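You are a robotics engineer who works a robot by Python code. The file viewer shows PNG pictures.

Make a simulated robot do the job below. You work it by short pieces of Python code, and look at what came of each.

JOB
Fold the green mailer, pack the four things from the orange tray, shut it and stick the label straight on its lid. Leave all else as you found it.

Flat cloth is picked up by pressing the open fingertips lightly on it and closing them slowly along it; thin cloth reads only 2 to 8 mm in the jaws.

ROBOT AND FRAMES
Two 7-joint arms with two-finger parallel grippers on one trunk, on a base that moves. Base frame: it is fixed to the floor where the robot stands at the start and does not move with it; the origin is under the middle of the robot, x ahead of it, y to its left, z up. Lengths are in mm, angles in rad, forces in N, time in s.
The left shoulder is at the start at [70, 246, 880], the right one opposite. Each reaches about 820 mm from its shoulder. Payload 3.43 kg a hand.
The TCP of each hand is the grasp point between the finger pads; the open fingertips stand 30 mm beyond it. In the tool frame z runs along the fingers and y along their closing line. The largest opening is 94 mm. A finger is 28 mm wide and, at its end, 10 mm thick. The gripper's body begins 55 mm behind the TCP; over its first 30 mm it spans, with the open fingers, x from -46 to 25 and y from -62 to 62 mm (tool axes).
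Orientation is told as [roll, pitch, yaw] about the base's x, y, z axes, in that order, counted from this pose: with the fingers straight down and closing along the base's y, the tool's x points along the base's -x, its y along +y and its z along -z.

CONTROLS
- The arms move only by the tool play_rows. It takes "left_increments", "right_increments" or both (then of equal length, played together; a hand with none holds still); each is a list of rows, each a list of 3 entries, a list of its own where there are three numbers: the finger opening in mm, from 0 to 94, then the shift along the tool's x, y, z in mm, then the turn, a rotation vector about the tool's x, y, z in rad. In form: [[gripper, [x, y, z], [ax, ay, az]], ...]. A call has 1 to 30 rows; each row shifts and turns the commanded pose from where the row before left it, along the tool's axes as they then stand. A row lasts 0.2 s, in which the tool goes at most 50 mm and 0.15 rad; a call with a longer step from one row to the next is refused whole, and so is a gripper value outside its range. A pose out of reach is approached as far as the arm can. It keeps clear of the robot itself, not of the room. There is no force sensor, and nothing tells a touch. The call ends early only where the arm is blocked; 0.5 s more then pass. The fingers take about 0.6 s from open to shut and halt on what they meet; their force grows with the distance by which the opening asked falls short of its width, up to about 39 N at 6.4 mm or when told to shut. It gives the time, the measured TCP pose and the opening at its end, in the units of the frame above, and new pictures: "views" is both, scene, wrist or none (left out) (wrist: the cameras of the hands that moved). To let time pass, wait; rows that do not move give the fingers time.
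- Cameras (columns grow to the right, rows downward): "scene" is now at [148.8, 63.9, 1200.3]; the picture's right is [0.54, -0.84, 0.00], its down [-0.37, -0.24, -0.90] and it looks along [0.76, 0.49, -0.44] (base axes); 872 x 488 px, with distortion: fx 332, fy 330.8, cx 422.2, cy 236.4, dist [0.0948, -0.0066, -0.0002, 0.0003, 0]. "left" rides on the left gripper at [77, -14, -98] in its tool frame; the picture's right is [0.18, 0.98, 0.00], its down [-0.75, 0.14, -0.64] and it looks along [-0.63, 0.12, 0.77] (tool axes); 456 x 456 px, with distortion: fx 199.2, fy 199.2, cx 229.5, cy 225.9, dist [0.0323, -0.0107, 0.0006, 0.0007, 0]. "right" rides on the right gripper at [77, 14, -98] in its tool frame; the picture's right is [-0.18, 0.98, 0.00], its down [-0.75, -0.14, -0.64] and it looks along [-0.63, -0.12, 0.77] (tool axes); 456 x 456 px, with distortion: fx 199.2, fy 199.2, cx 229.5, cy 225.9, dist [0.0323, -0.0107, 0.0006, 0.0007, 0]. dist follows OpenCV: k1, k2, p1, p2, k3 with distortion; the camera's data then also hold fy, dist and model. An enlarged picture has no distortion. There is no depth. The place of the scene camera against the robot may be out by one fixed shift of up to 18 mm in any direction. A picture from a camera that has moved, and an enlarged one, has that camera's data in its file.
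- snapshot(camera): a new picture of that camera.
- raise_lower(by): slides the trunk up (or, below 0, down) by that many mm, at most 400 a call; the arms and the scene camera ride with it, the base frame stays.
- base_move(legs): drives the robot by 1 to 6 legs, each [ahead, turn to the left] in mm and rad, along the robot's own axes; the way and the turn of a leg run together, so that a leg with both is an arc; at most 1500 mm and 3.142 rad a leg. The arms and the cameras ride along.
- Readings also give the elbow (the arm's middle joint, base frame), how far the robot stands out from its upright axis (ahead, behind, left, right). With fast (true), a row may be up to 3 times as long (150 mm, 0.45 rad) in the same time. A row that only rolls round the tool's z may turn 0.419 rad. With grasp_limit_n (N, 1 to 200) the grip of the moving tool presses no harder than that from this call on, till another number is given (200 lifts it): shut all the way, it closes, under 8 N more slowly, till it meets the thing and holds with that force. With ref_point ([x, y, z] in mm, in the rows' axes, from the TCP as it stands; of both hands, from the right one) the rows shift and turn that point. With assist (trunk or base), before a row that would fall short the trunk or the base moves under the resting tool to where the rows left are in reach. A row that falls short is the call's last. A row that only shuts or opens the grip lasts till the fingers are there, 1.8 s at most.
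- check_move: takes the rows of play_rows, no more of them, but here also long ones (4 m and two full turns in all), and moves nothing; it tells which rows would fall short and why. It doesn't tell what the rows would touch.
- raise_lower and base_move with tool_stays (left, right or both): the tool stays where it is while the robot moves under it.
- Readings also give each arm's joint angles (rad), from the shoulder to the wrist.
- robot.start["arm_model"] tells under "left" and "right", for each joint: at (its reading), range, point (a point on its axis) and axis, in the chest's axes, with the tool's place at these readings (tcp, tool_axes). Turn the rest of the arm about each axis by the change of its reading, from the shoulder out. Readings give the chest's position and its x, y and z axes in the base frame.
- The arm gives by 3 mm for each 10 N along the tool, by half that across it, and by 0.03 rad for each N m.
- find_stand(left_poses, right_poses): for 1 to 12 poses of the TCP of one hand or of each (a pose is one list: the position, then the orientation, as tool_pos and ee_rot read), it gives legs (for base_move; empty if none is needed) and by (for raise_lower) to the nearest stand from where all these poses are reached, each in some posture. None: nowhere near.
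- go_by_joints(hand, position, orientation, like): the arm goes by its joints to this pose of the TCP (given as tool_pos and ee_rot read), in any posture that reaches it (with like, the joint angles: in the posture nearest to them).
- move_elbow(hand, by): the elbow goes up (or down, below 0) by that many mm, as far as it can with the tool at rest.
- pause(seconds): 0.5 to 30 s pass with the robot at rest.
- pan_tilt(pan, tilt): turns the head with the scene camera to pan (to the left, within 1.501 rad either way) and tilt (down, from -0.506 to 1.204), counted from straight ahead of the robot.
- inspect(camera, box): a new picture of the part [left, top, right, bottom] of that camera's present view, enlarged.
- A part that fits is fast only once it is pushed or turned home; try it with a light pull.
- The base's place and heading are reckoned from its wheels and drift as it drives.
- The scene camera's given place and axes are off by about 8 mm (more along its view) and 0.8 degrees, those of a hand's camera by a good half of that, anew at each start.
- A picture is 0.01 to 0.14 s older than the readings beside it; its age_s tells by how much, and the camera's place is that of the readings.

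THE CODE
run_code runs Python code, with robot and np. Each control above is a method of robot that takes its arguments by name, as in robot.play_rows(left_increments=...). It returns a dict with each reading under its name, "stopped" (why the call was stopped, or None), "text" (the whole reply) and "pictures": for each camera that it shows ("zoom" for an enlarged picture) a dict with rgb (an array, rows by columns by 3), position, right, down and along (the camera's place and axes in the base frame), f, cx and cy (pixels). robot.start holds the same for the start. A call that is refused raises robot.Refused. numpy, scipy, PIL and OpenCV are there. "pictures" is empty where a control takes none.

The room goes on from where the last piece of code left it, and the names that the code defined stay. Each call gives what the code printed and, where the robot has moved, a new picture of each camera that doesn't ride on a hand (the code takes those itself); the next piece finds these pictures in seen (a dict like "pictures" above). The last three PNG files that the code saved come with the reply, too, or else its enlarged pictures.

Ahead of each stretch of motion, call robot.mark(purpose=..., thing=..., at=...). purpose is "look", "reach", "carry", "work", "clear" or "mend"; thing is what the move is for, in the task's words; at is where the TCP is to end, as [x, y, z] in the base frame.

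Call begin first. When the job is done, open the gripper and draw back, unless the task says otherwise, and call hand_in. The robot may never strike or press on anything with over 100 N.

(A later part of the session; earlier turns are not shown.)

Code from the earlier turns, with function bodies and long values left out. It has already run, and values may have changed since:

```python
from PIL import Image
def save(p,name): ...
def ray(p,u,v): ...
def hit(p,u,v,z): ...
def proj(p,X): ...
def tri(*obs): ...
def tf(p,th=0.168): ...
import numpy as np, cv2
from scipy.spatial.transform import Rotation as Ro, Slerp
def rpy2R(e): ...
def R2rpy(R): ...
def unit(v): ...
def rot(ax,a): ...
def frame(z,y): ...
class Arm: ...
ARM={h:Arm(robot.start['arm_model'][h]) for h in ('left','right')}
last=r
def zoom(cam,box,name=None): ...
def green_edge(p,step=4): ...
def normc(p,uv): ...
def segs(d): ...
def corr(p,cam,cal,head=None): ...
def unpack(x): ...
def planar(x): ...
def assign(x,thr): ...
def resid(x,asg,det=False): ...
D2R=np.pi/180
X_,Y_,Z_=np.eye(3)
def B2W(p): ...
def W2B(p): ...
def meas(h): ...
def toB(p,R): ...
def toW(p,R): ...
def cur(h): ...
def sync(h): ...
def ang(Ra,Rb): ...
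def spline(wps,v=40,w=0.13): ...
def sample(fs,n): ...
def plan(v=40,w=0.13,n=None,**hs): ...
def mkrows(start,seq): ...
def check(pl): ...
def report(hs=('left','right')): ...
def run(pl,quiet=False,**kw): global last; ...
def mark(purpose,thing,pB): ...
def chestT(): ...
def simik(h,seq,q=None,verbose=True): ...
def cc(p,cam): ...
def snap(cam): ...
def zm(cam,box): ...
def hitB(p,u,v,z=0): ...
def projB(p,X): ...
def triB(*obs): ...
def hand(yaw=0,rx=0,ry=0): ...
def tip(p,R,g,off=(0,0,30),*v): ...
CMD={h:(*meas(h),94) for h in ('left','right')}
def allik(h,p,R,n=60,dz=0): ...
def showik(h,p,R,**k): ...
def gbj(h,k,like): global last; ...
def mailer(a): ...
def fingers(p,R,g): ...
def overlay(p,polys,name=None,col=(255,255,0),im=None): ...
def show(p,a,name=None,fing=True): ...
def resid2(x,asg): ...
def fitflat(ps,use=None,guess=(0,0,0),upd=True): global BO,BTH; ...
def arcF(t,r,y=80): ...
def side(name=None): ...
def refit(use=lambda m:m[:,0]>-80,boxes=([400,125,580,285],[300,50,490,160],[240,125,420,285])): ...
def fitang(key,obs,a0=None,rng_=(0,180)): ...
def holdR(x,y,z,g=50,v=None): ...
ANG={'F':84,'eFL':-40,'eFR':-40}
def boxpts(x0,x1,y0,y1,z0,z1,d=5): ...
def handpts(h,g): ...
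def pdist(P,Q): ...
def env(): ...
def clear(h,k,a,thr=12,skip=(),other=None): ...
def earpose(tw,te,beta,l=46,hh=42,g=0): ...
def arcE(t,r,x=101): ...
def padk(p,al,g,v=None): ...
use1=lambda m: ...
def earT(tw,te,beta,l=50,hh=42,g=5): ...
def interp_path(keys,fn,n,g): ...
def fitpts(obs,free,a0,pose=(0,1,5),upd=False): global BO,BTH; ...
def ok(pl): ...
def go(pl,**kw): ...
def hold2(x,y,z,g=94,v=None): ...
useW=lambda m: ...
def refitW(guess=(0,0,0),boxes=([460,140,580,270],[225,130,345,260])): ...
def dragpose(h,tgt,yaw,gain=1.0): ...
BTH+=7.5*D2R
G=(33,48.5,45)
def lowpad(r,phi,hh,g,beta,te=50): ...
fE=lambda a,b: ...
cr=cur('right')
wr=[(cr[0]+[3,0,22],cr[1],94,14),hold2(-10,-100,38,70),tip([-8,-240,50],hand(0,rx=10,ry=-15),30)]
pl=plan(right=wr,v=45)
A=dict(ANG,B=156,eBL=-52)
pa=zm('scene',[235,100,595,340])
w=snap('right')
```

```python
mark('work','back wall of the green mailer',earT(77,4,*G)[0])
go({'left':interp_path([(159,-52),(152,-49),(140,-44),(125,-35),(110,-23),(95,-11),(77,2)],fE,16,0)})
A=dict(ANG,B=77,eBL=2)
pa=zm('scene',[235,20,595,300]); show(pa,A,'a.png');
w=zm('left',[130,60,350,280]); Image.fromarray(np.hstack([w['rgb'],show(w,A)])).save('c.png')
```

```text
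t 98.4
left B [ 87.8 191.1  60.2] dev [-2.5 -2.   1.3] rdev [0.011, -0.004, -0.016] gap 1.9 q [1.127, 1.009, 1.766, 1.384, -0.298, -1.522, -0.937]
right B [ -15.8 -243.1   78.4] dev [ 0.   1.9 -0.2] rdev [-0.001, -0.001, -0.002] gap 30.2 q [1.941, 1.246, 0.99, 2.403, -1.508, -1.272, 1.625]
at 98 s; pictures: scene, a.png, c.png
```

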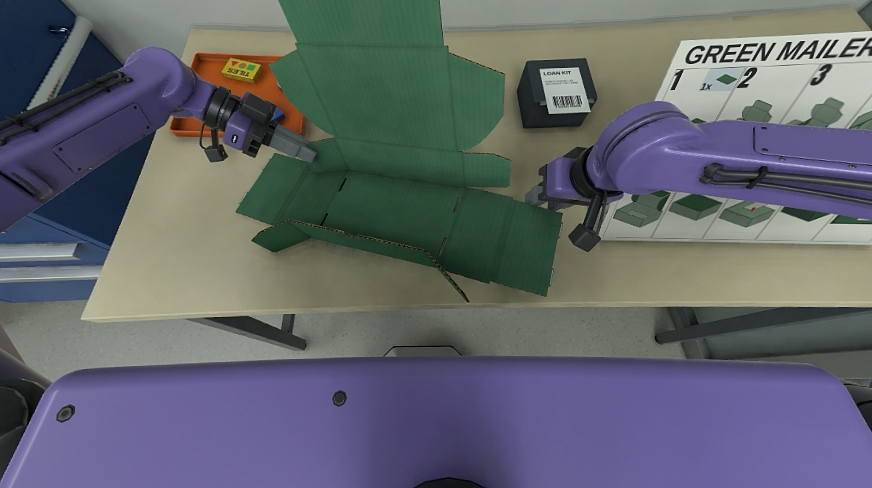

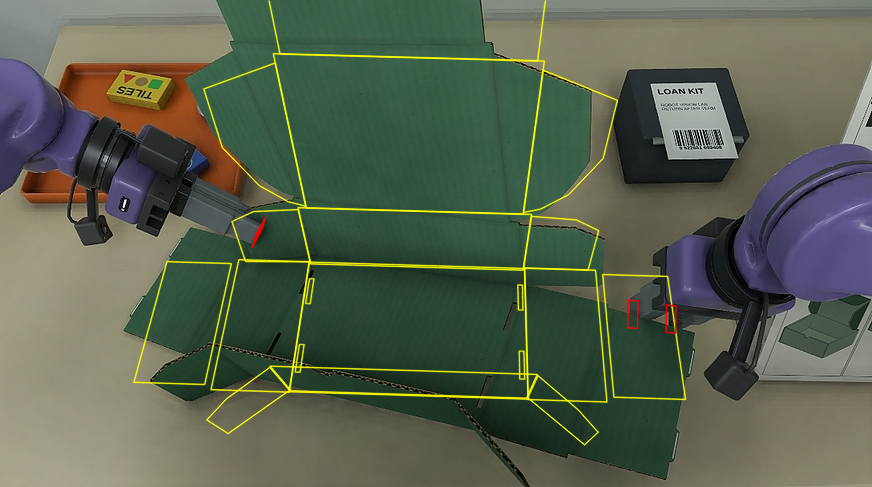

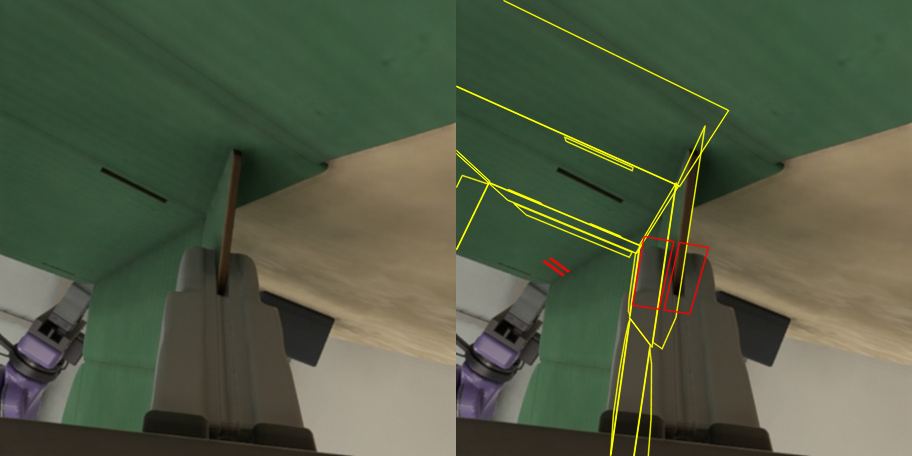

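```python
pa=zm('scene',[225,30,585,310]); save(pa,'a.png')
pb=zm('scene',[225,120,405,270]); save(pb,'b.png')
pc=zm('scene',[410,140,580,310]); save(pc,'c.png')
```

```text
at 98 s; pictures: a.png, b.png, c.png
```

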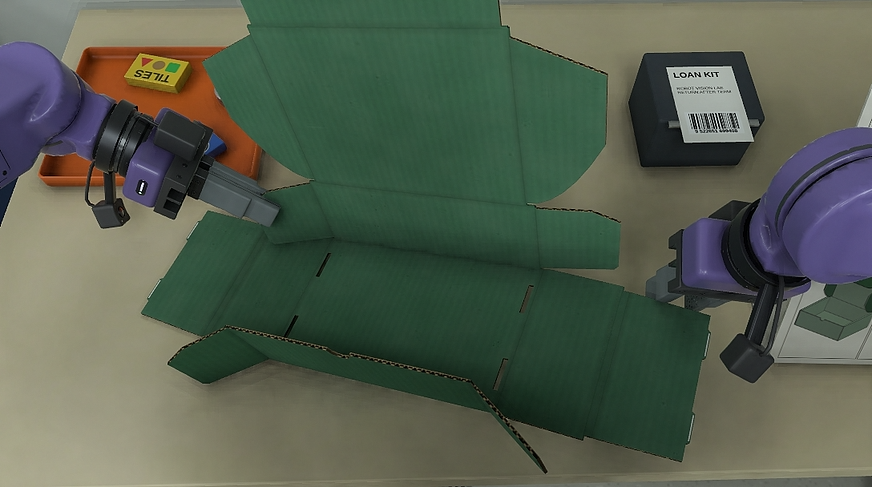

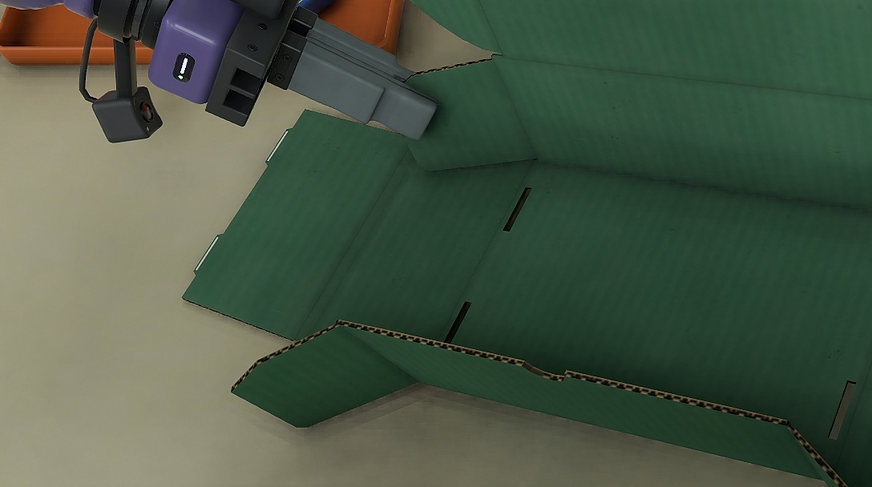

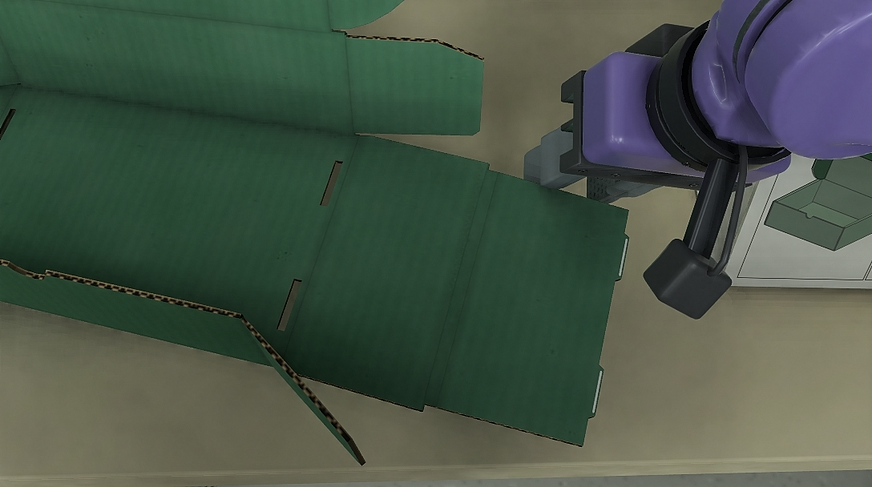

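```python
obs=[(pb,'iL',2,(305,110)),(pb,'iL',1,(183,297)),(pb,'base',2,(536,160)),(pb,'B',2,(495,56)),(pb,'eBL',4,(425,171)),(pb,'F',2,(339,322)),(pb,'F',3,(418,384)),(pb,'eFL',3,(232,389)),(pb,'eFL',4,(300,428)),
(pc,'F',1,(243,315)),(pc,'F',0,(272,365)),(pc,'base',1,(357,135)),(pc,'oR',2,(489,163)),(pc,'iR',2,(629,210)),(pc,'iR',1,(582,445)),(pc,'oR',1,(423,410)),(pc,'B',1,(345,32)),(pc,'eBR',3,(484,59)),(pc,'eBR',4,(478,135)),(pc,'eFR',3,(363,462)),
(pa,'lid',2,(247,25)),(pa,'lid',1,(510,27)),(pa,'dL',4,(204,61)),(pa,'dR',4,(607,74)),(pa,'dR',3,(605,146))]
M,a,t=fitpts(obs,['B','lid','eBL','eBR','F','oL','oR','eFL','eFR'],dict(ANG,B=77,eBL=10,eBR=-15),pose=(0,1,2,3,4,5))
print(M['iR'],M['base'],M['iL'])
print(toB(*meas('right'))[0],fingers(*toB(*meas('right')),30))
p,R=toB(*meas('left')); Q=M['eBL']; w_=unit(Q[1]-Q[0]); r_=unit(Q[4]-Q[0]); n_=np.cross(w_,r_)
print('tip in ear',[(p+R[:,2]*30-Q[0])@v for v in (r_,w_,n_)],'axes',(np.stack([r_,w_,n_])@R).round(2))
w=snap('right'); Image.fromarray(overlay(w,M.values())).resize((912,912),Image.LANCZOS).save('b.png')
```

```text
pose [-28.   22.1  38.5 -23.4   3.6 -29.8] {'B': 79.4, 'lid': 2.0, 'eBL': 20.1, 'eBR': -10.2, 'F': 84.6, 'oL': 8.8, 'oR': -8.6, 'eFL': -35.4, 'eFR': -31.8} res [ 1.3  4.4  1.3  1.5  1.4  0.8  1.9  0.5  0.4  0.6  2.5  1.3  0.6  3.3  1.5  1.   1.5  0.4  0.5 12.6  2.4  0.6  1.3  0.3  0.5]
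[[-159.04 -151.48   74.46]
 [-180.33 -220.39   80.72]
 [ -38.93 -264.09   80.59]
 [ -17.64 -195.17   74.32]] [[-138.17  -66.98   66.9 ]
 [  12.78 -113.62   66.76]
 [  82.19  111.18   10.11]
 [ -68.76  157.83   10.26]] [[-38.46 238.97   3.05]
 [-17.17 307.91  -2.97]
 [124.24 264.21  -3.1 ]
 [102.94 195.28   2.92]]
[ -15.76 -243.12   78.36] [array([[   5.54, -253.55,   50.82],
       [ -21.49, -252.25,   43.65],
       [ -21.51, -262.1 ,   41.92],
       [   5.53, -263.39,   49.09]]), array([[   5.58, -224.  ,   56.01],
       [ -21.45, -222.7 ,   48.84],
       [ -21.44, -212.85,   50.57],
       [   5.6 , -214.15,   57.74]])]
tip in ear [np.float64(50.33614364714602), np.float64(40.32083347162014), np.float64(3.7567559345951094)] axes [[ 0.69  0.01 -0.73]
 [-0.73  0.03 -0.69]
 [-0.02 -1.   -0.03]]
at 98 s; pictures: b.png
```

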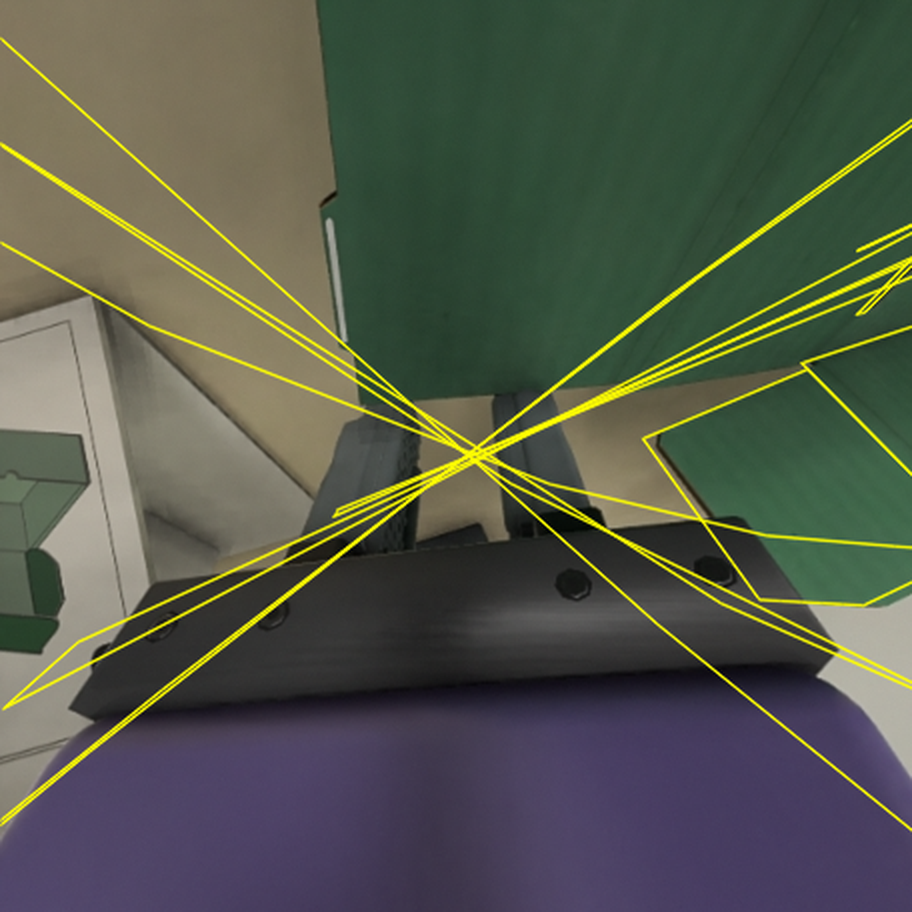

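```python
Rm=Ro.from_rotvec(t[3:]/100).as_matrix(); xb=Rm[:,0]; yawb=np.arctan2(xb[1],xb[0]); Rflat=rot(Z_,yawb)
piv=(M['base'][2]+M['base'][3])/2; Rc=Rflat@Rm.T
c=cur('left'); p2=np.r_[piv[:2],0.5]+Rc@(c[0]-piv); R2_=Rc@c[1]
hin=np.r_[piv[:2],0]+Rflat@[79,0,0]; Ry=rot(Z_,-14*D2R)
kl=(hin+Ry@(p2-hin),Ry@R2_,0); print(c[0],kl[0],yawb/D2R)
mark('mend','green mailer',kl[0])
go(plan(left=[kl],w=0.06))
kl2=(kl[0],kl[1],22); kl3=(kl[0]-kl[1][:,2]*40,kl[1],22)
mark('clear','back left ear of the green mailer',kl3[0])
go({'left':[kl2,kl2]+[(kl[0]-kl[1][:,2]*s,kl[1],22) for s in (15,40)]})
```

```text
[ 90.29 193.12  58.85] [102.77 177.07  66.75] -17.17148866850485
t 100.1
left B [102.5 175.1  66.7] dev [-0.3 -1.9 -0.1] rdev [-0.016, 0.007, 0.01] gap 2.0 q [1.243, 0.88, 1.735, 1.321, -0.436, -1.695, -0.887]
right B [ -15.4 -242.6   78.2] dev [ 0.4  2.5 -0.4] rdev [-0.001, 0.001, -0.001] gap 30.4 q [1.941, 1.248, 0.99, 2.405, -1.506, -1.274, 1.625]
t 101.8
left B [109.6 201.3  95. ] dev [-1.8 -2.3 -0.4] rdev [0.001, 0.002, 0.003] gap 21.8 q [1.314, 0.895, 1.723, 1.274, -0.372, -1.803, -0.853]
right B [ -15.4 -242.9   78.1] dev [ 0.3  2.2 -0.5] rdev [-0.001, 0.001, -0.001] gap 30.4 q [1.941, 1.248, 0.99, 2.405, -1.506, -1.274, 1.625]
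at 102 s; pictures: scene
```

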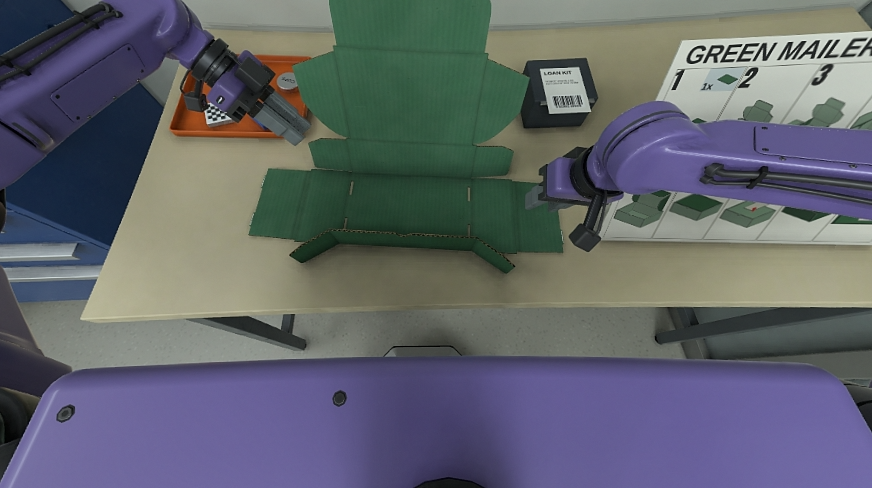

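```python
refitW(guess=(3,-10,-2),boxes=([460,160,580,280],[235,150,345,270])); refitW(boxes=([460,160,580,280],[235,150,345,270]))
ANG={'F':84.5,'eFL':-35,'eFR':-32,'B':77,'eBL':-12,'eBR':-10}
pa=zm('scene',[235,20,595,290]); show(pa,ANG,'a.png');
pb=zm('scene',[240,120,420,270]); show(pb,ANG,'b.png');
```

```text
fit [  3.12 -10.59  -2.62] 162 0.59
in first frame [-20.59  40.73] -4.720402190624211
fit [ 0.01 -0.   -0.  ] 163 0.59
in first frame [-20.58  40.73] -4.7232041163477
at 102 s; pictures: a.png, b.png
```

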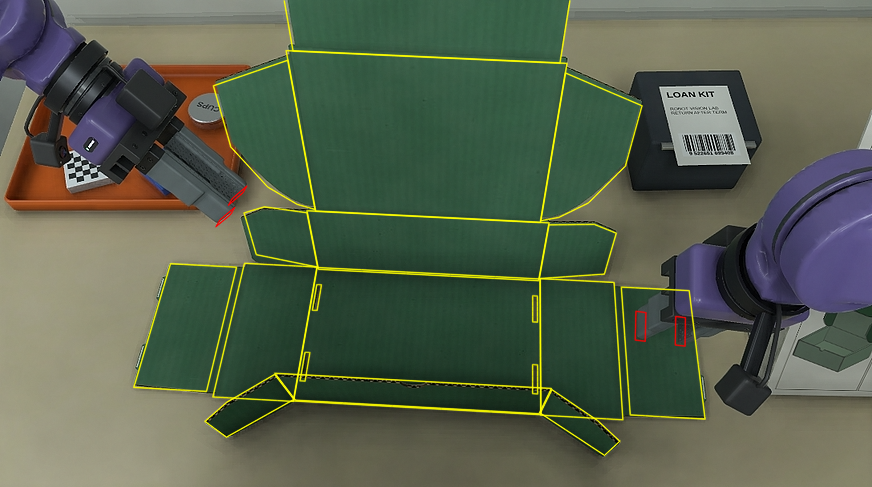

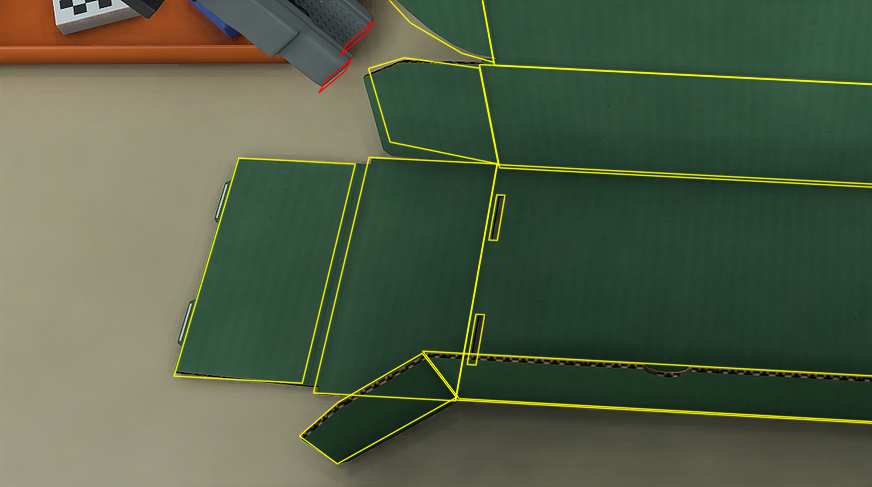

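```python
ANG.update(eBL=-5)
def earpush(s,t,tw,th,R,l=52,hh=19,back=0):
    tw*=D2R; th*=D2R
    o=np.array([79*s,119.5*t,-1.5]); w=np.array([s*np.cos(tw),0,np.sin(tw)]); n=np.array([-s*np.sin(tw),0,np.cos(tw)])
    r=np.cos(th)*t*Y_+np.sin(th)*n; m=np.cos(th)*n-np.sin(th)*t*Y_
    hp=handpts('left',0); P=np.concatenate([hp['f+'],hp['f-']])@R.T
    p=o+l*r+hh*w-R[:,2]*30; Q=p+P-o
    ins=(Q@r<72)&(Q@r>0)&(Q@w<70)
    return (p-m*((Q[ins]@m).max()+1.2+back),R,0)
def armpts(h,q):
    o,C=chestT(); ps=ARM[h].fk(np.array(q),True)[2]; el,wr=[W2B(o+C@ps[i]) for i in (3,5)]; sh=W2B(o+C@ps[1])
    return np.linspace(el,wr,25),np.linspace(sh,el,15)
def armclear(h,q,a):
    M={n:Q for n,Q in mailer(a).items() if n in('lid','T','dL','dR')}; M.update(env()); f,u=armpts(h,q)
    d={n:min(pdist(f,Q)-48,pdist(u,Q)-70) for n,Q in M.items()}; n=min(d,key=d.get); return n,round(d[n])
RB=hand(0,rx=-40,ry=4); RB2=hand(0,rx=-28,ry=-6)
def slerp(Ra,Rb,f): return Ra@Ro.from_rotvec(Ro.from_matrix(Ra.T@Rb).as_rotvec()*np.clip(f,0,1)).as_matrix()
ths=[-5,10,28,48,68,88,108,126,142,156,167,175]
twB=lambda th:np.interp(th,[0,60,120,175],[78,82,77,71])
seqB=[earpush(1,1,twB(th),th,slerp(RB,RB2,(th-60)/100)) for th in ths]
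kr=hold2(-6,-52,-1.0)
preB=earpush(1,1,77,-5,RB,back=8)
Q=simik('left',[preB]+seqB)[1:]
for th,k,q in zip(ths,seqB,Q): print(th,k[0].round(0),q.round(2),clear('left',k,dict(ANG,B=twB(th),eBL=th),thr=10,skip=('f/eBL',),other=kr))
RF=hand(0,rx=-22)
thf=[-35,-18,0,18,38,58,78,98,118,138,155,167,175]
twF=lambda th:np.interp(th,[0,60,120,175],[86,88,84,78])
seqF=[earpush(-1,1,twF(th),th,RF,hh=17) for th in thf]
Q=simik('left',seqF)
for th,k,q in zip(thf,seqF,Q): print(th,k[0].round(0),q.round(2),clear('left',k,dict(ANG,F=twF(th),eFL=th,eBL=86),thr=10,skip=('f/eFL',),other=kr))
```

```text
left maxerr 0.001 maxstep 1.33 q [ 1.59  0.86  1.27  1.84 -1.1  -0.99  1.07] elbowB [-175.  408.  310.]
-5 [113. 188.  34.] [ 1.43  0.87  1.39  1.33 -0.47 -1.36  0.49] ['f+/table 6']
10 [ 94. 193.  38.] [ 1.44  0.94  1.39  1.43 -0.49 -1.34  0.51] ['f+/oL 9']
28 [ 76. 193.  42.] [ 1.45  1.    1.38  1.53 -0.52 -1.31  0.53] []
48 [ 57. 186.  44.] [ 1.46  1.06  1.37  1.63 -0.56 -1.27  0.55] []
68 [ 41. 171.  47.] [ 1.48  1.09  1.35  1.74 -0.63 -1.21  0.61] []
88 [ 32. 150.  51.] [ 1.51  1.09  1.33  1.84 -0.76 -1.13  0.72] []
108 [ 30. 133.  53.] [ 1.54  1.07  1.31  1.89 -0.87 -1.08  0.82] []
126 [ 32. 117.  54.] [ 1.57  1.03  1.29  1.92 -0.96 -1.04  0.92] []
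142 [ 39. 103.  55.] [ 1.59  0.98  1.28  1.92 -1.04 -1.02  1.01] []
156 [48. 92. 53.] [ 1.6   0.93  1.26  1.91 -1.1  -1.    1.07] []
167 [58. 86. 51.] [ 1.6   0.89  1.27  1.87 -1.11 -1.    1.08] ['f+/B 10']
175 [64. 83. 49.] [ 1.59  0.86  1.27  1.84 -1.1  -0.99  1.07] ['f+/B 3', 'f-/B 5']
left maxerr 0.038 maxstep 2.07 q [ 1.45  1.06  1.39  2.26 -1.28 -1.23  1.44] elbowB [-221.  441.  289.]
-35 [-139.  153.   39.] [ 1.38  1.45  1.36  2.46 -1.3  -1.22  1.22] []
-18 [-121.  172.   40.] [ 1.4   1.5   1.37  2.44 -1.26 -1.24  1.15] []
0 [-99. 183.  42.] [ 1.41  1.47  1.39  2.36 -1.2  -1.26  1.1 ] []
18 [-82. 186.  43.] [ 1.42  1.43  1.4   2.3  -1.16 -1.27  1.08] []
38 [-63. 183.  44.] [ 1.43  1.37  1.41  2.24 -1.13 -1.28  1.08] []
58 [-45. 173.  45.] [ 1.44  1.29  1.42  2.18 -1.12 -1.28  1.1 ] []
78 [-32. 155.  46.] [ 1.44  1.21  1.42  2.15 -1.13 -1.28  1.15] []
98 [-27. 137.  47.] [ 1.45  1.15  1.42  2.13 -1.14 -1.27  1.2 ] []
118 [-27. 121.  49.] [ 1.45  1.11  1.42  2.14 -1.16 -1.26  1.25] []
138 [-34. 104.  50.] [ 1.46  1.07  1.42  2.16 -1.19 -1.25  1.31] []
155 [-45.  91.  49.] [ 1.46  1.06  1.41  2.2  -1.23 -1.24  1.37] []
167 [-55.  84.  48.] [ 1.46  1.05  1.4   2.23 -1.26 -1.23  1.41] []
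175 [-64.  80.  47.] [ 1.45  1.06  1.39  2.26 -1.28 -1.23  1.44] ['f+/F 3', 'f-/F 4']
at 102 s; pictures: none, as the robot has not moved
```

```python
c=cur('left')
wl=[(np.array([128,205,75.]),slerp(c[1],RB,0.7),4),(preB[0]+[0,0,4],RB,0)]
wr=[hold2(-8,-120,38,80),hold2(-6,-52,16),hold2(-6,-52,-1.2,94,8)]
pl=plan(left=wl,right=wr,v=30,w=0.14)
for a,b in list(zip(pl['left'],pl['right'])): print(clear('left',a,ANG,thr=8),clear('right',b,ANG,thr=8))
mark('reach','back left ear of the green mailer',wl[-1][0])
go(pl); print(armclear('right',last['right_joint angles'],ANG))
```

```text
[] []
[] []
[] []
[] []
[] []
[] []
[] []
[] []
[] []
[] ['f+/table 8', 'f+/base 5', 'f-/table 8', 'f-/base 5']
[] ['f+/table 2', 'f+/base 1', 'f-/table 2', 'f-/base 1']
['f+/table 8'] ['f+/table -3', 'f+/base 0', 'f-/table -3', 'f-/base 0']
t 104.7
left B [120.9 185.3  35.2] dev [-0.7 -2.4 -0.4] rdev [0.002, -0.003, 0.001] gap 0.0 q [1.422, 0.841, 1.398, 1.29, -0.463, -1.372, 0.49]
right B [-17.5 -50.6  33.9] dev [-1.3  1.4  6.9] rdev [0.0, -0.001, 0.001] gap 94.0 q [1.768, 0.34, 1.087, 2.072, -1.56, -1.433, 2.32]
('board', 110)
at 105 s; pictures: scene
```

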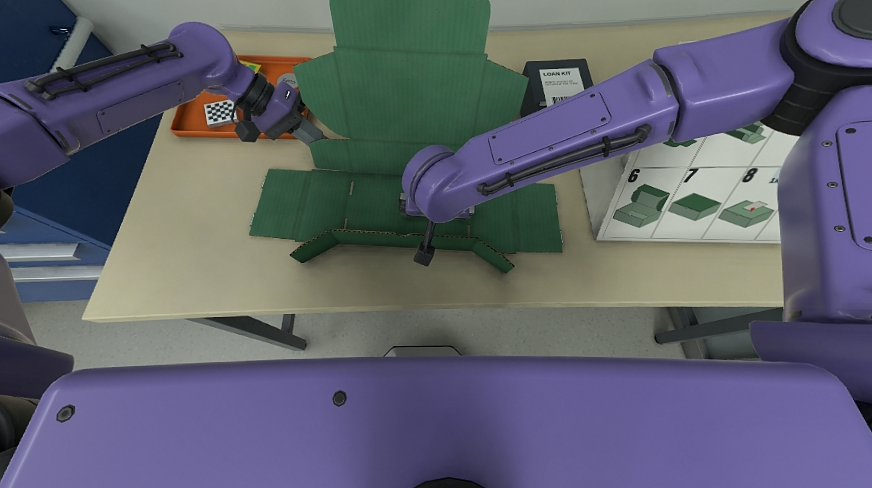

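```python
mark('work','back left ear of the green mailer',seqB[-1][0])
k0=(seqB[0][0]+[0,0,4],seqB[0][1],0); k1=(seqB[1][0]+[0,0,2],seqB[1][1],0)
go({'left':[k0,k1,seqB[2],seqB[3]]})
A=dict(ANG,B=80,eBL=48)
pb=zm('scene',[260,100,420,230]); show(pb,A,'b.png');
w=snap('left'); Image.fromarray(np.hstack([w['rgb'],show(w,A)])).save('c.png')
```

```text
t 106.0
left B [ 55.5 184.9  44.9] dev [-1.6 -1.2  0.5] rdev [0.005, -0.002, 0.005] gap 0.0 q [1.478, 1.059, 1.349, 1.641, -0.56, -1.264, 0.562]
right B [-17.6 -50.5  33.9] dev [-1.4  1.5  6.9] rdev [0.0, -0.001, 0.003] gap 94.0 q [1.777, 0.344, 1.093, 2.077, -1.546, -1.438, 2.316]
at 106 s; pictures: scene, b.png, c.png
```

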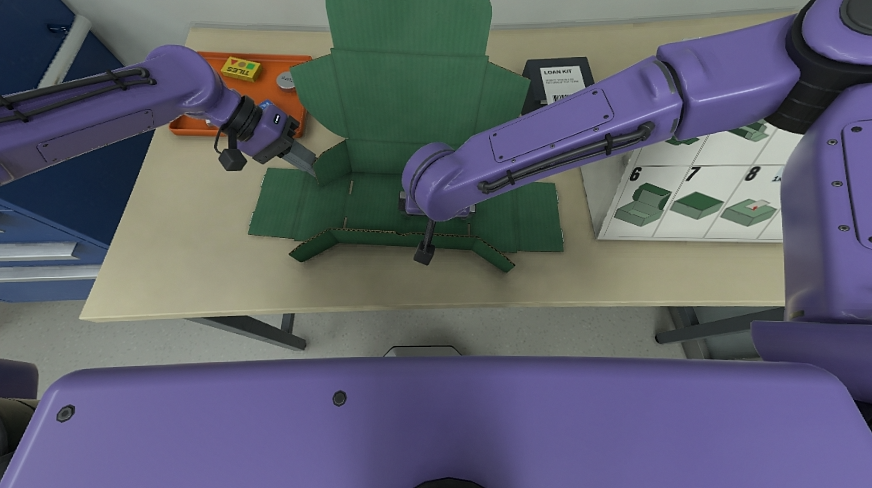

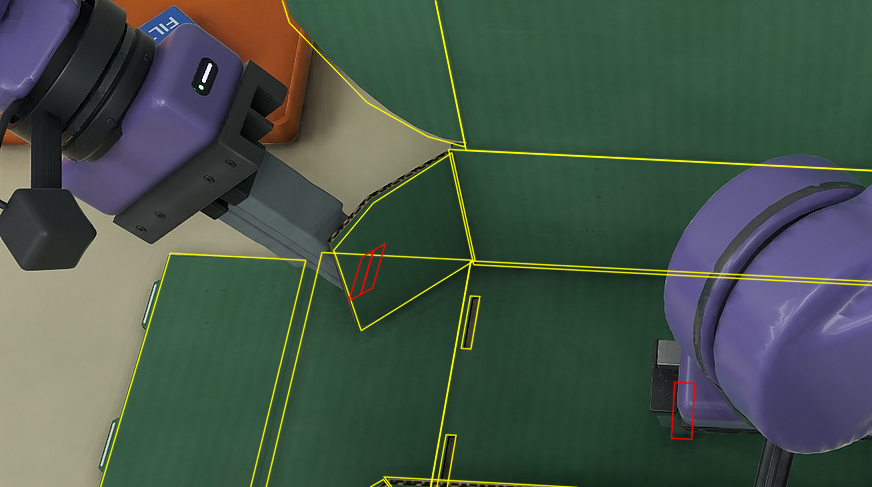

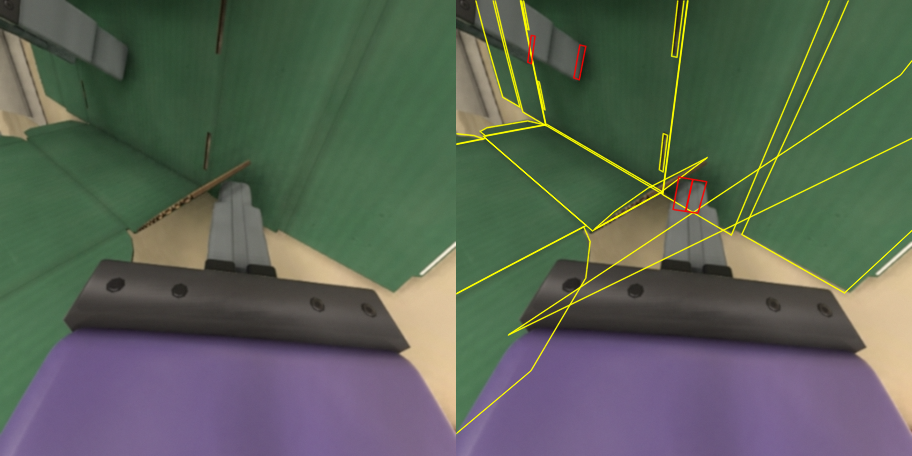

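```python
go({'left':seqB[4:]})
A=dict(ANG,B=71,eBL=172)
pb=zm('scene',[280,90,440,220]); show(pb,A,'b.png');
w=zm('left',[100,100,340,340]); Image.fromarray(np.hstack([w['rgb'],show(w,A)])).save('c.png')
```

```text
t 108.3
left B [62.6 80.4 49.1] dev [-1.4 -2.6  0. ] rdev [0.008, -0.002, 0.002] gap 0.0 q [1.59, 0.86, 1.276, 1.847, -1.112, -1.004, 1.094]
right B [-17.6 -50.5  33.9] dev [-1.4  1.5  6.9] rdev [0.0, -0.001, 0.003] gap 94.0 q [1.775, 0.342, 1.093, 2.075, -1.55, -1.436, 2.318]
at 108 s; pictures: scene, b.png, c.png
```

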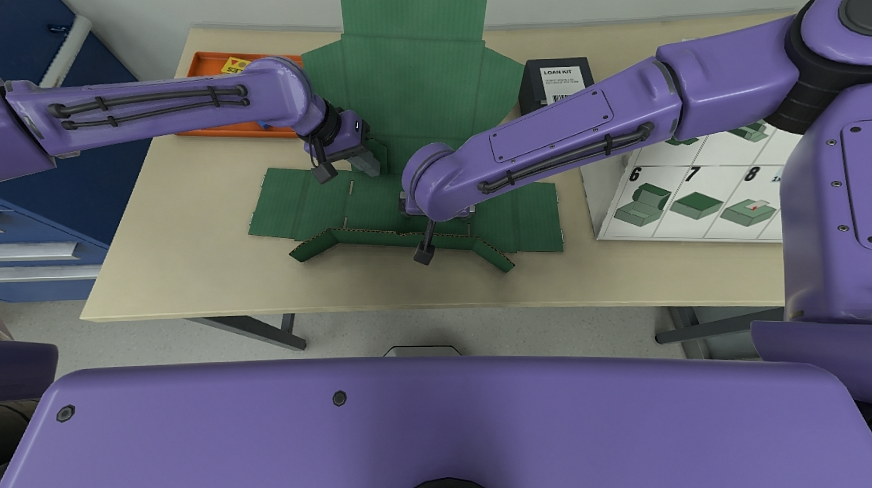

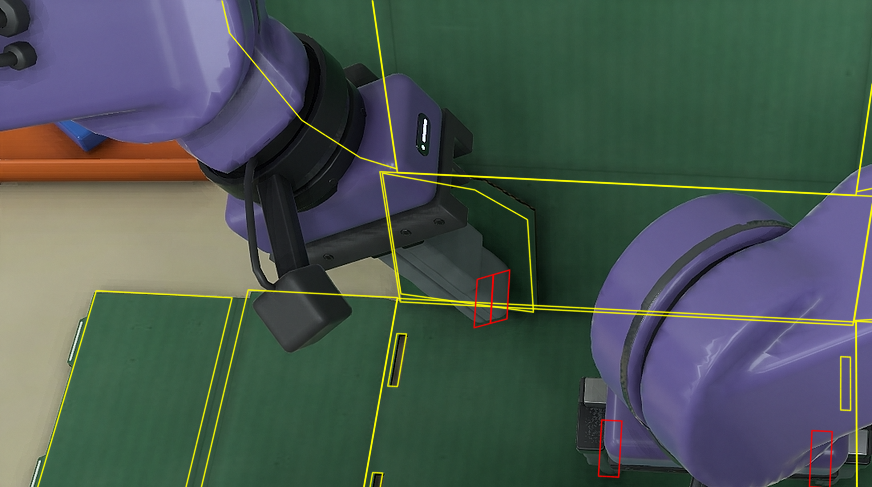

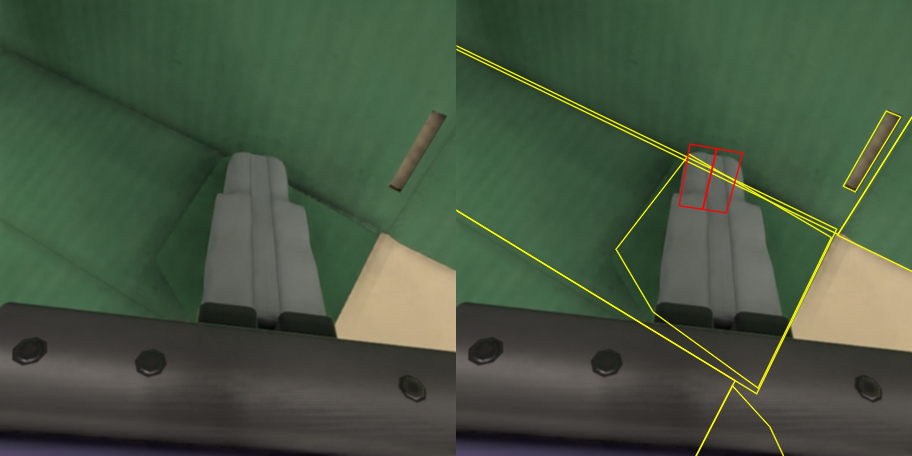

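```python
RF=hand(0,rx=-16,ry=2)
ret=[earpush(1,1,np.interp(th,[70,120,175],[78,76,71]),th,slerp(RB,RF,1) if th<100 else slerp(RB2,RF,(175-th)/80)) for th in (160,140,118,96,74,56)]
print([clear('left',k,dict(ANG,B=77,eBL=0),thr=8,skip=('f/eBL',)) for k in ret])
mark('clear','back left ear of the green mailer',ret[-1][0])
go({'left':ret[:5]+[(ret[4][0]+[-22,18,6],RF,0)]})
A=dict(ANG,B=77,eBL=86)
pb=zm('scene',[280,90,440,220]); show(pb,A,'b.png');
w=snap('left'); Image.fromarray(np.hstack([w['rgb'],show(w,A)])).save('c.png')
```

```text
[[], [], [], [], [], ['body/dL 4']]
t 110.0
left B [ 16.9 172.9  60.9] dev [-0.8 -3.4 -0.6] rdev [0.0, -0.002, 0.001] gap 0.0 q [1.696, 1.051, 1.204, 1.941, -0.988, -1.344, 1.11]
right B [-17.6 -50.5  33.9] dev [-1.4  1.5  6.9] rdev [0.0, -0.001, 0.003] gap 94.0 q [1.763, 0.339, 1.084, 2.068, -1.569, -1.429, 2.321]
at 110 s; pictures: scene, b.png, c.png
```

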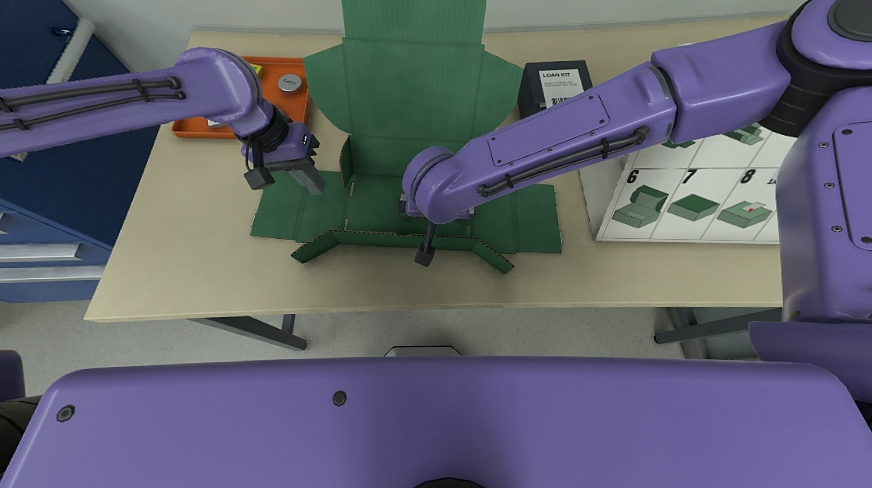

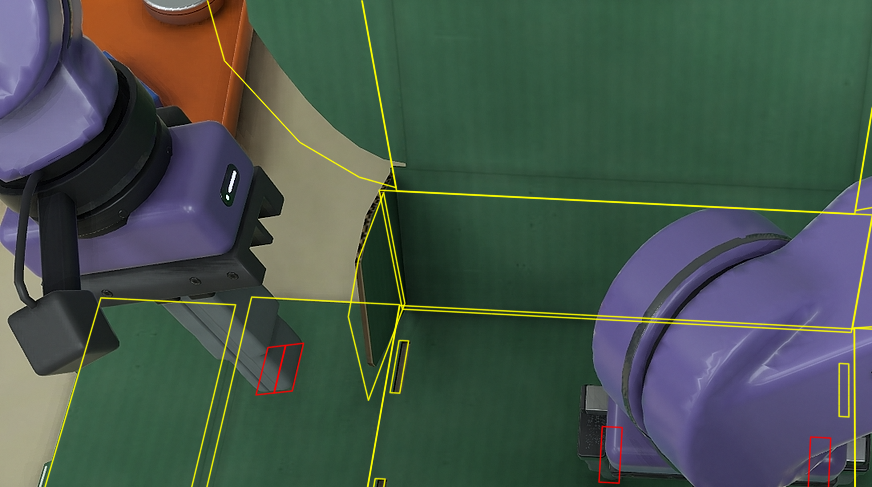

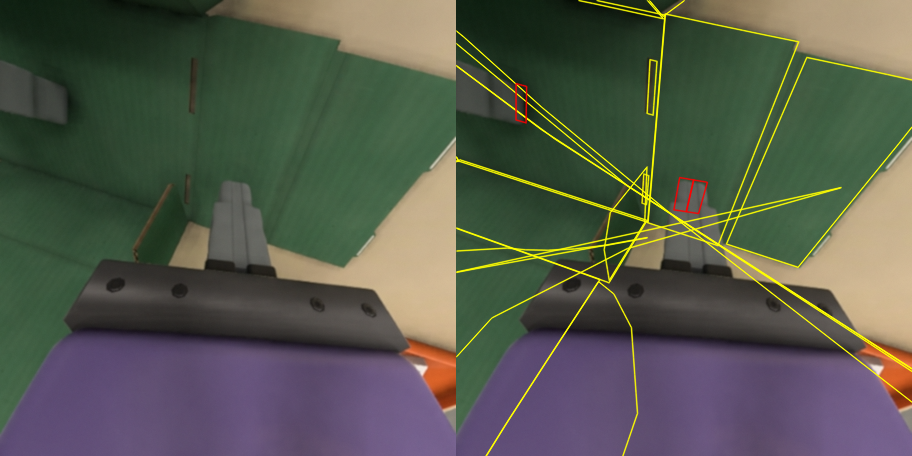

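```python
ANG.update(B=67,eBL=90)
RF=hand(0,rx=-14,ry=3)
seqF=[earpush(-1,1,twF(th),th,RF,hh=14.5) for th in thf]
preF=earpush(-1,1,84,-35,RF,hh=16,back=7)
wl=[tip([-70,204,28],RF,0),tip([-135,201,22],RF,0),tip([-150,172,18],RF,0),preF]
pl=plan(left=wl,v=35)
print([clear('left',k,ANG,thr=8) for k in pl['left']])
print(ok({'left':pl['left']+seqF})); simik('left',pl['left']+seqF)
for th,k in zip(thf,seqF): print(th,k[0].round(0),clear('left',k,dict(ANG,F=twF(th),eFL=th),thr=10,skip=('f/eFL',),other=cur('right')))
```

```text
[[], [], [], [], ['f-/eFL 8'], [], ['f+/table 7']]
True
left maxerr 0.045 maxstep 0.16 q [ 1.84  0.84  1.01  2.2  -1.17 -1.14  1.47] elbowB [-178.  405.  360.]
-35 [-138.  148.   38.] ['f+/table 8']
-18 [-122.  167.   39.] ['f+/table 10']
0 [-101.  179.   40.] []
18 [-83. 183.  42.] ['f+/oL 9']
38 [-63. 181.  43.] []
58 [-45. 171.  43.] []
78 [-31. 154.  45.] []
98 [-25. 134.  46.] []
118 [-25. 117.  47.] []
138 [-32. 100.  49.] []
155 [-43.  87.  48.] []
167 [-53.  80.  47.] []
175 [-61.  76.  46.] ['f+/F 4', 'f-/F 4', 'otherhand 27']
at 110 s; pictures: scene
```

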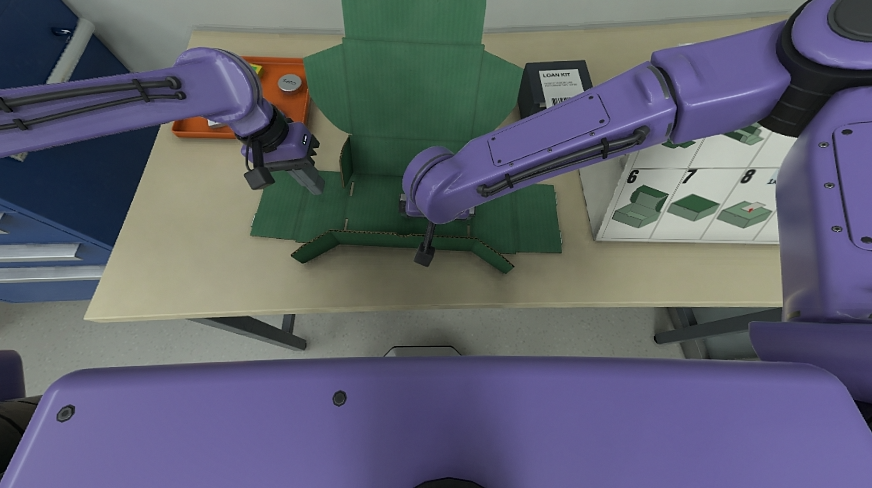

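```python
mark('reach','front left ear of the green mailer',preF[0])
go(pl,quiet=True)
mark('work','front left ear of the green mailer',seqF[-1][0])
go({'left':seqF[:5]})
A=dict(ANG,F=88,eFL=38)
pb=zm('scene',[260,150,420,280]); show(pb,A,'b.png');
w=snap('left'); Image.fromarray(np.hstack([w['rgb'],show(w,A)])).save('c.png')
```

```text
t 113.2
left B [-65.2 215.1  54.3] dev [-1.8 33.9 11.5] rdev [0.004, 0.003, -0.0] gap 0.0 q [1.792, 1.349, 1.084, 2.218, -1.068, -1.419, 1.133]
right B [-16.6 -51.3  33.2] dev [-0.3  0.7  6.2] rdev [-0.0, -0.002, -0.005] gap 94.0 q [1.77, 0.339, 1.086, 2.07, -1.559, -1.435, 2.327]
at 113 s; pictures: scene, b.png, c.png
```

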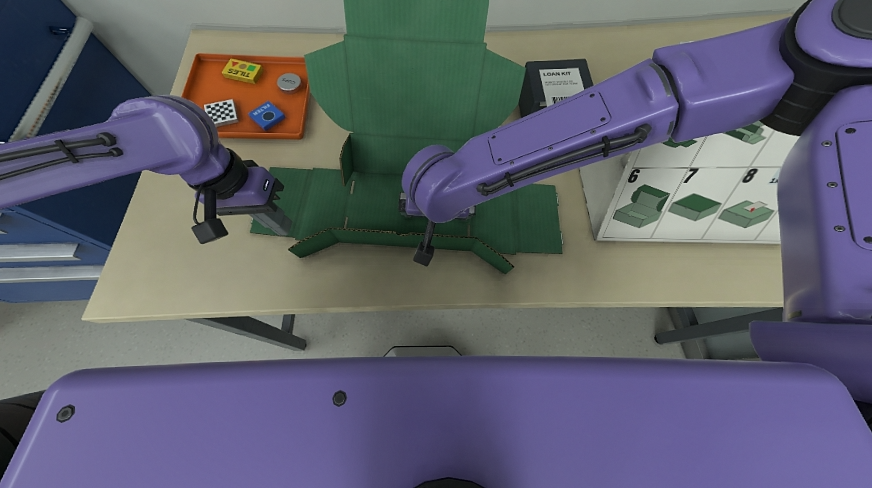

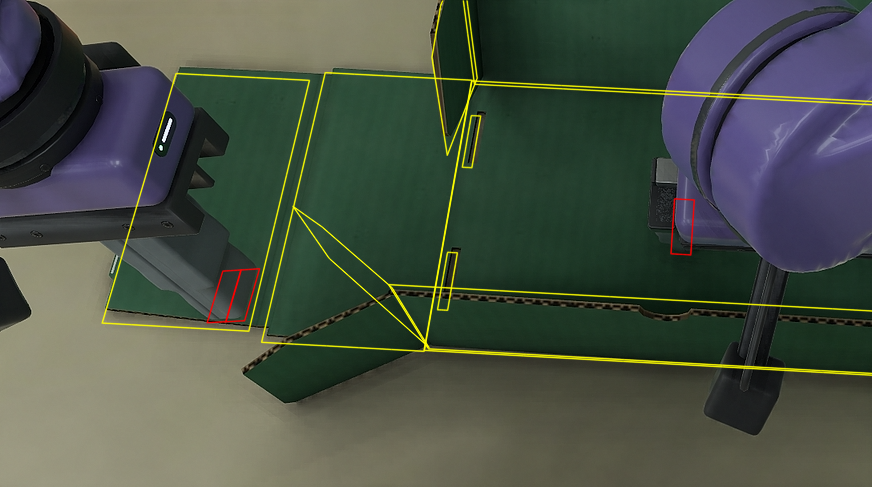

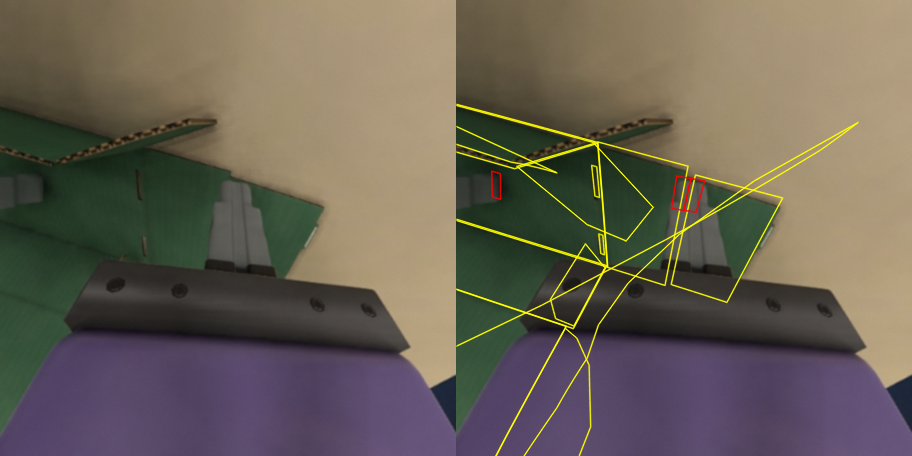

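```python
print(last['text'][-420:])
sync('left')
def run(pl,quiet=False,tol=9,**kw):
    global last
    N=len(next(iter(pl.values()))); nc=int(np.ceil(N/30)); cuts=np.linspace(0,N,nc+1).round().astype(int)
    for a,b in zip(cuts,cuts[1:]):
        args={h+'_increments':mkrows(CMD[h],seq[a:b]) for h,seq in pl.items()}
        last=robot.play_rows(**args,**kw)
        for h,seq in pl.items(): CMD[h]=(*toW(*seq[b-1][:2]),seq[b-1][2])
        odd=[l for l in last['text'].split('\n') if any(w in l for w in('reach','short','block','stop','back'))]
        if last['stopped'] or odd or any(np.linalg.norm(meas(h)[0]-CMD[h][0])>tol for h in pl):
            print('CHECK',last['stopped'],odd); report(); return False
    if not quiet: print('t',last['t']); report()
    return True
refitW(guess=(2,0,-1),boxes=([460,160,580,280],[235,150,345,270]))
kr=dragpose('right',(16,120),0,1.15); kr=(kr[0]+[0,0,2.0],kr[1],94); c=cur('left')
kl=dragpose('left',(16,120),0,1.0); kl=(kl[0]+[-45,8,0],kl[1],0)
print(kr[0]-cur('right')[0],kl[0]-c[0])
mark('carry','green mailer',kr[0])
go(plan(right=[kr],left=[kl],v=15))
```

```text
, 2.07, -1.559, -1.435, 2.327]
right_elbow: [683.6, 112.3, 1220.2]
left joints allow a turn about the tool's z of: [4.189, -1.92]
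trunk travel left (down, up): [-762.0, 78.0]
robot x, y, heading: [288.6, 373.8, 0.143]
stands out: [448.0, 272.0, 594.0, 386.0]
chest position: [288.7, 374.5, 1180.1]
chest axes: [[0.9895, 0.1447, 0.0006], [-0.1447, 0.9895, 0.0003], [-0.0005, -0.0004, 1.0]]
head pan, tilt: [-0.002, 1.148]
fit [ 1.02 -1.47 -1.5 ] 106 0.47
in first frame [-19.68  39.18] -5.583828271557894
[37.57 94.92  2.  ] [-38.    84.13   0.  ]
t 115.2
left B [-107.5  302.4   51.5] dev [-0.   2.8 -2.8] rdev [-0.005, -0.006, 0.004] gap 0.0 q [1.801, 1.691, 1.072, 2.236, -1.072, -1.532, 0.988]
right B [18.6 44.6 32.1] dev [-2.5  0.4  3.1] rdev [0.0, 0.004, -0.002] gap 94.0 q [1.676, 0.075, 1.169, 1.691, -1.484, -1.401, 2.086]
at 115 s; pictures: scene, 287_zoom.png, 288_zoom.png
```

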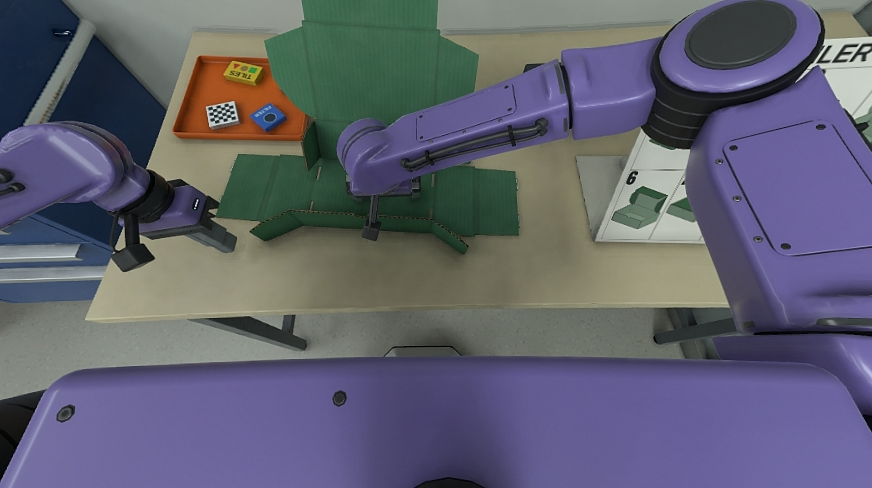

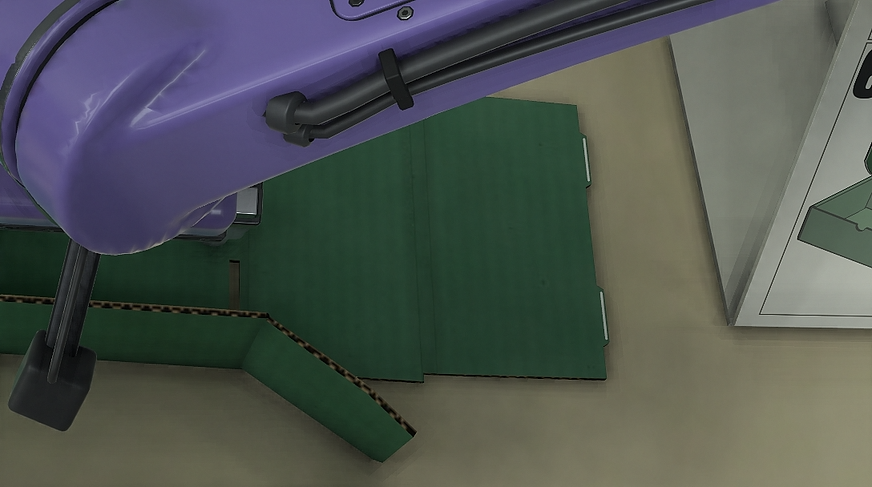

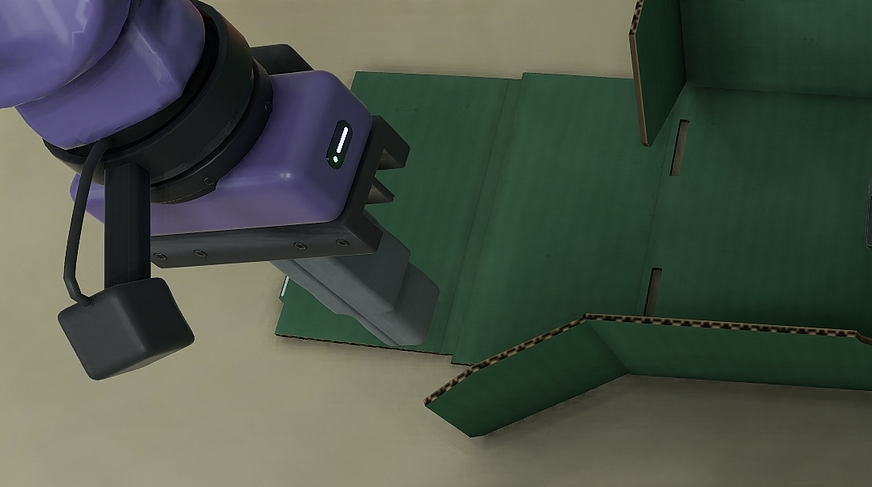

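```python
CMD['left']=((CMD['left'][0]+meas('left')[0])/2,CMD['left'][1],0)
BO=B2W([28,82,0]); BTH+=3*D2R
BX=([420,140,540,260],[205,135,325,255])
refitW(boxes=BX); refitW(boxes=BX); report()
ANG.update(eFL=-28)
pa=zm('scene',[205,60,545,270]); show(pa,ANG,'a.png');
```

```text
fit [ 2.34 -8.88 -4.5 ] 178 0.56
in first frame [ 18.11 109.09] -5.160750086876024
fit [ 0. -0. -0.] 179 0.56
in first frame [ 18.11 109.09] -5.160993522189877
left B [-136.6  230.2   51.5] dev [ 0.   1.4 -1.4] rdev [-0.005, -0.006, 0.004] gap 0.0 q [1.801, 1.691, 1.072, 2.236, -1.072, -1.532, 0.988]
right B [-12.5 -28.6  32.1] dev [-2.5  0.5  3.1] rdev [0.0, 0.004, -0.002] gap 94.0 q [1.676, 0.075, 1.169, 1.691, -1.484, -1.401, 2.086]
at 115 s; pictures: a.png
```

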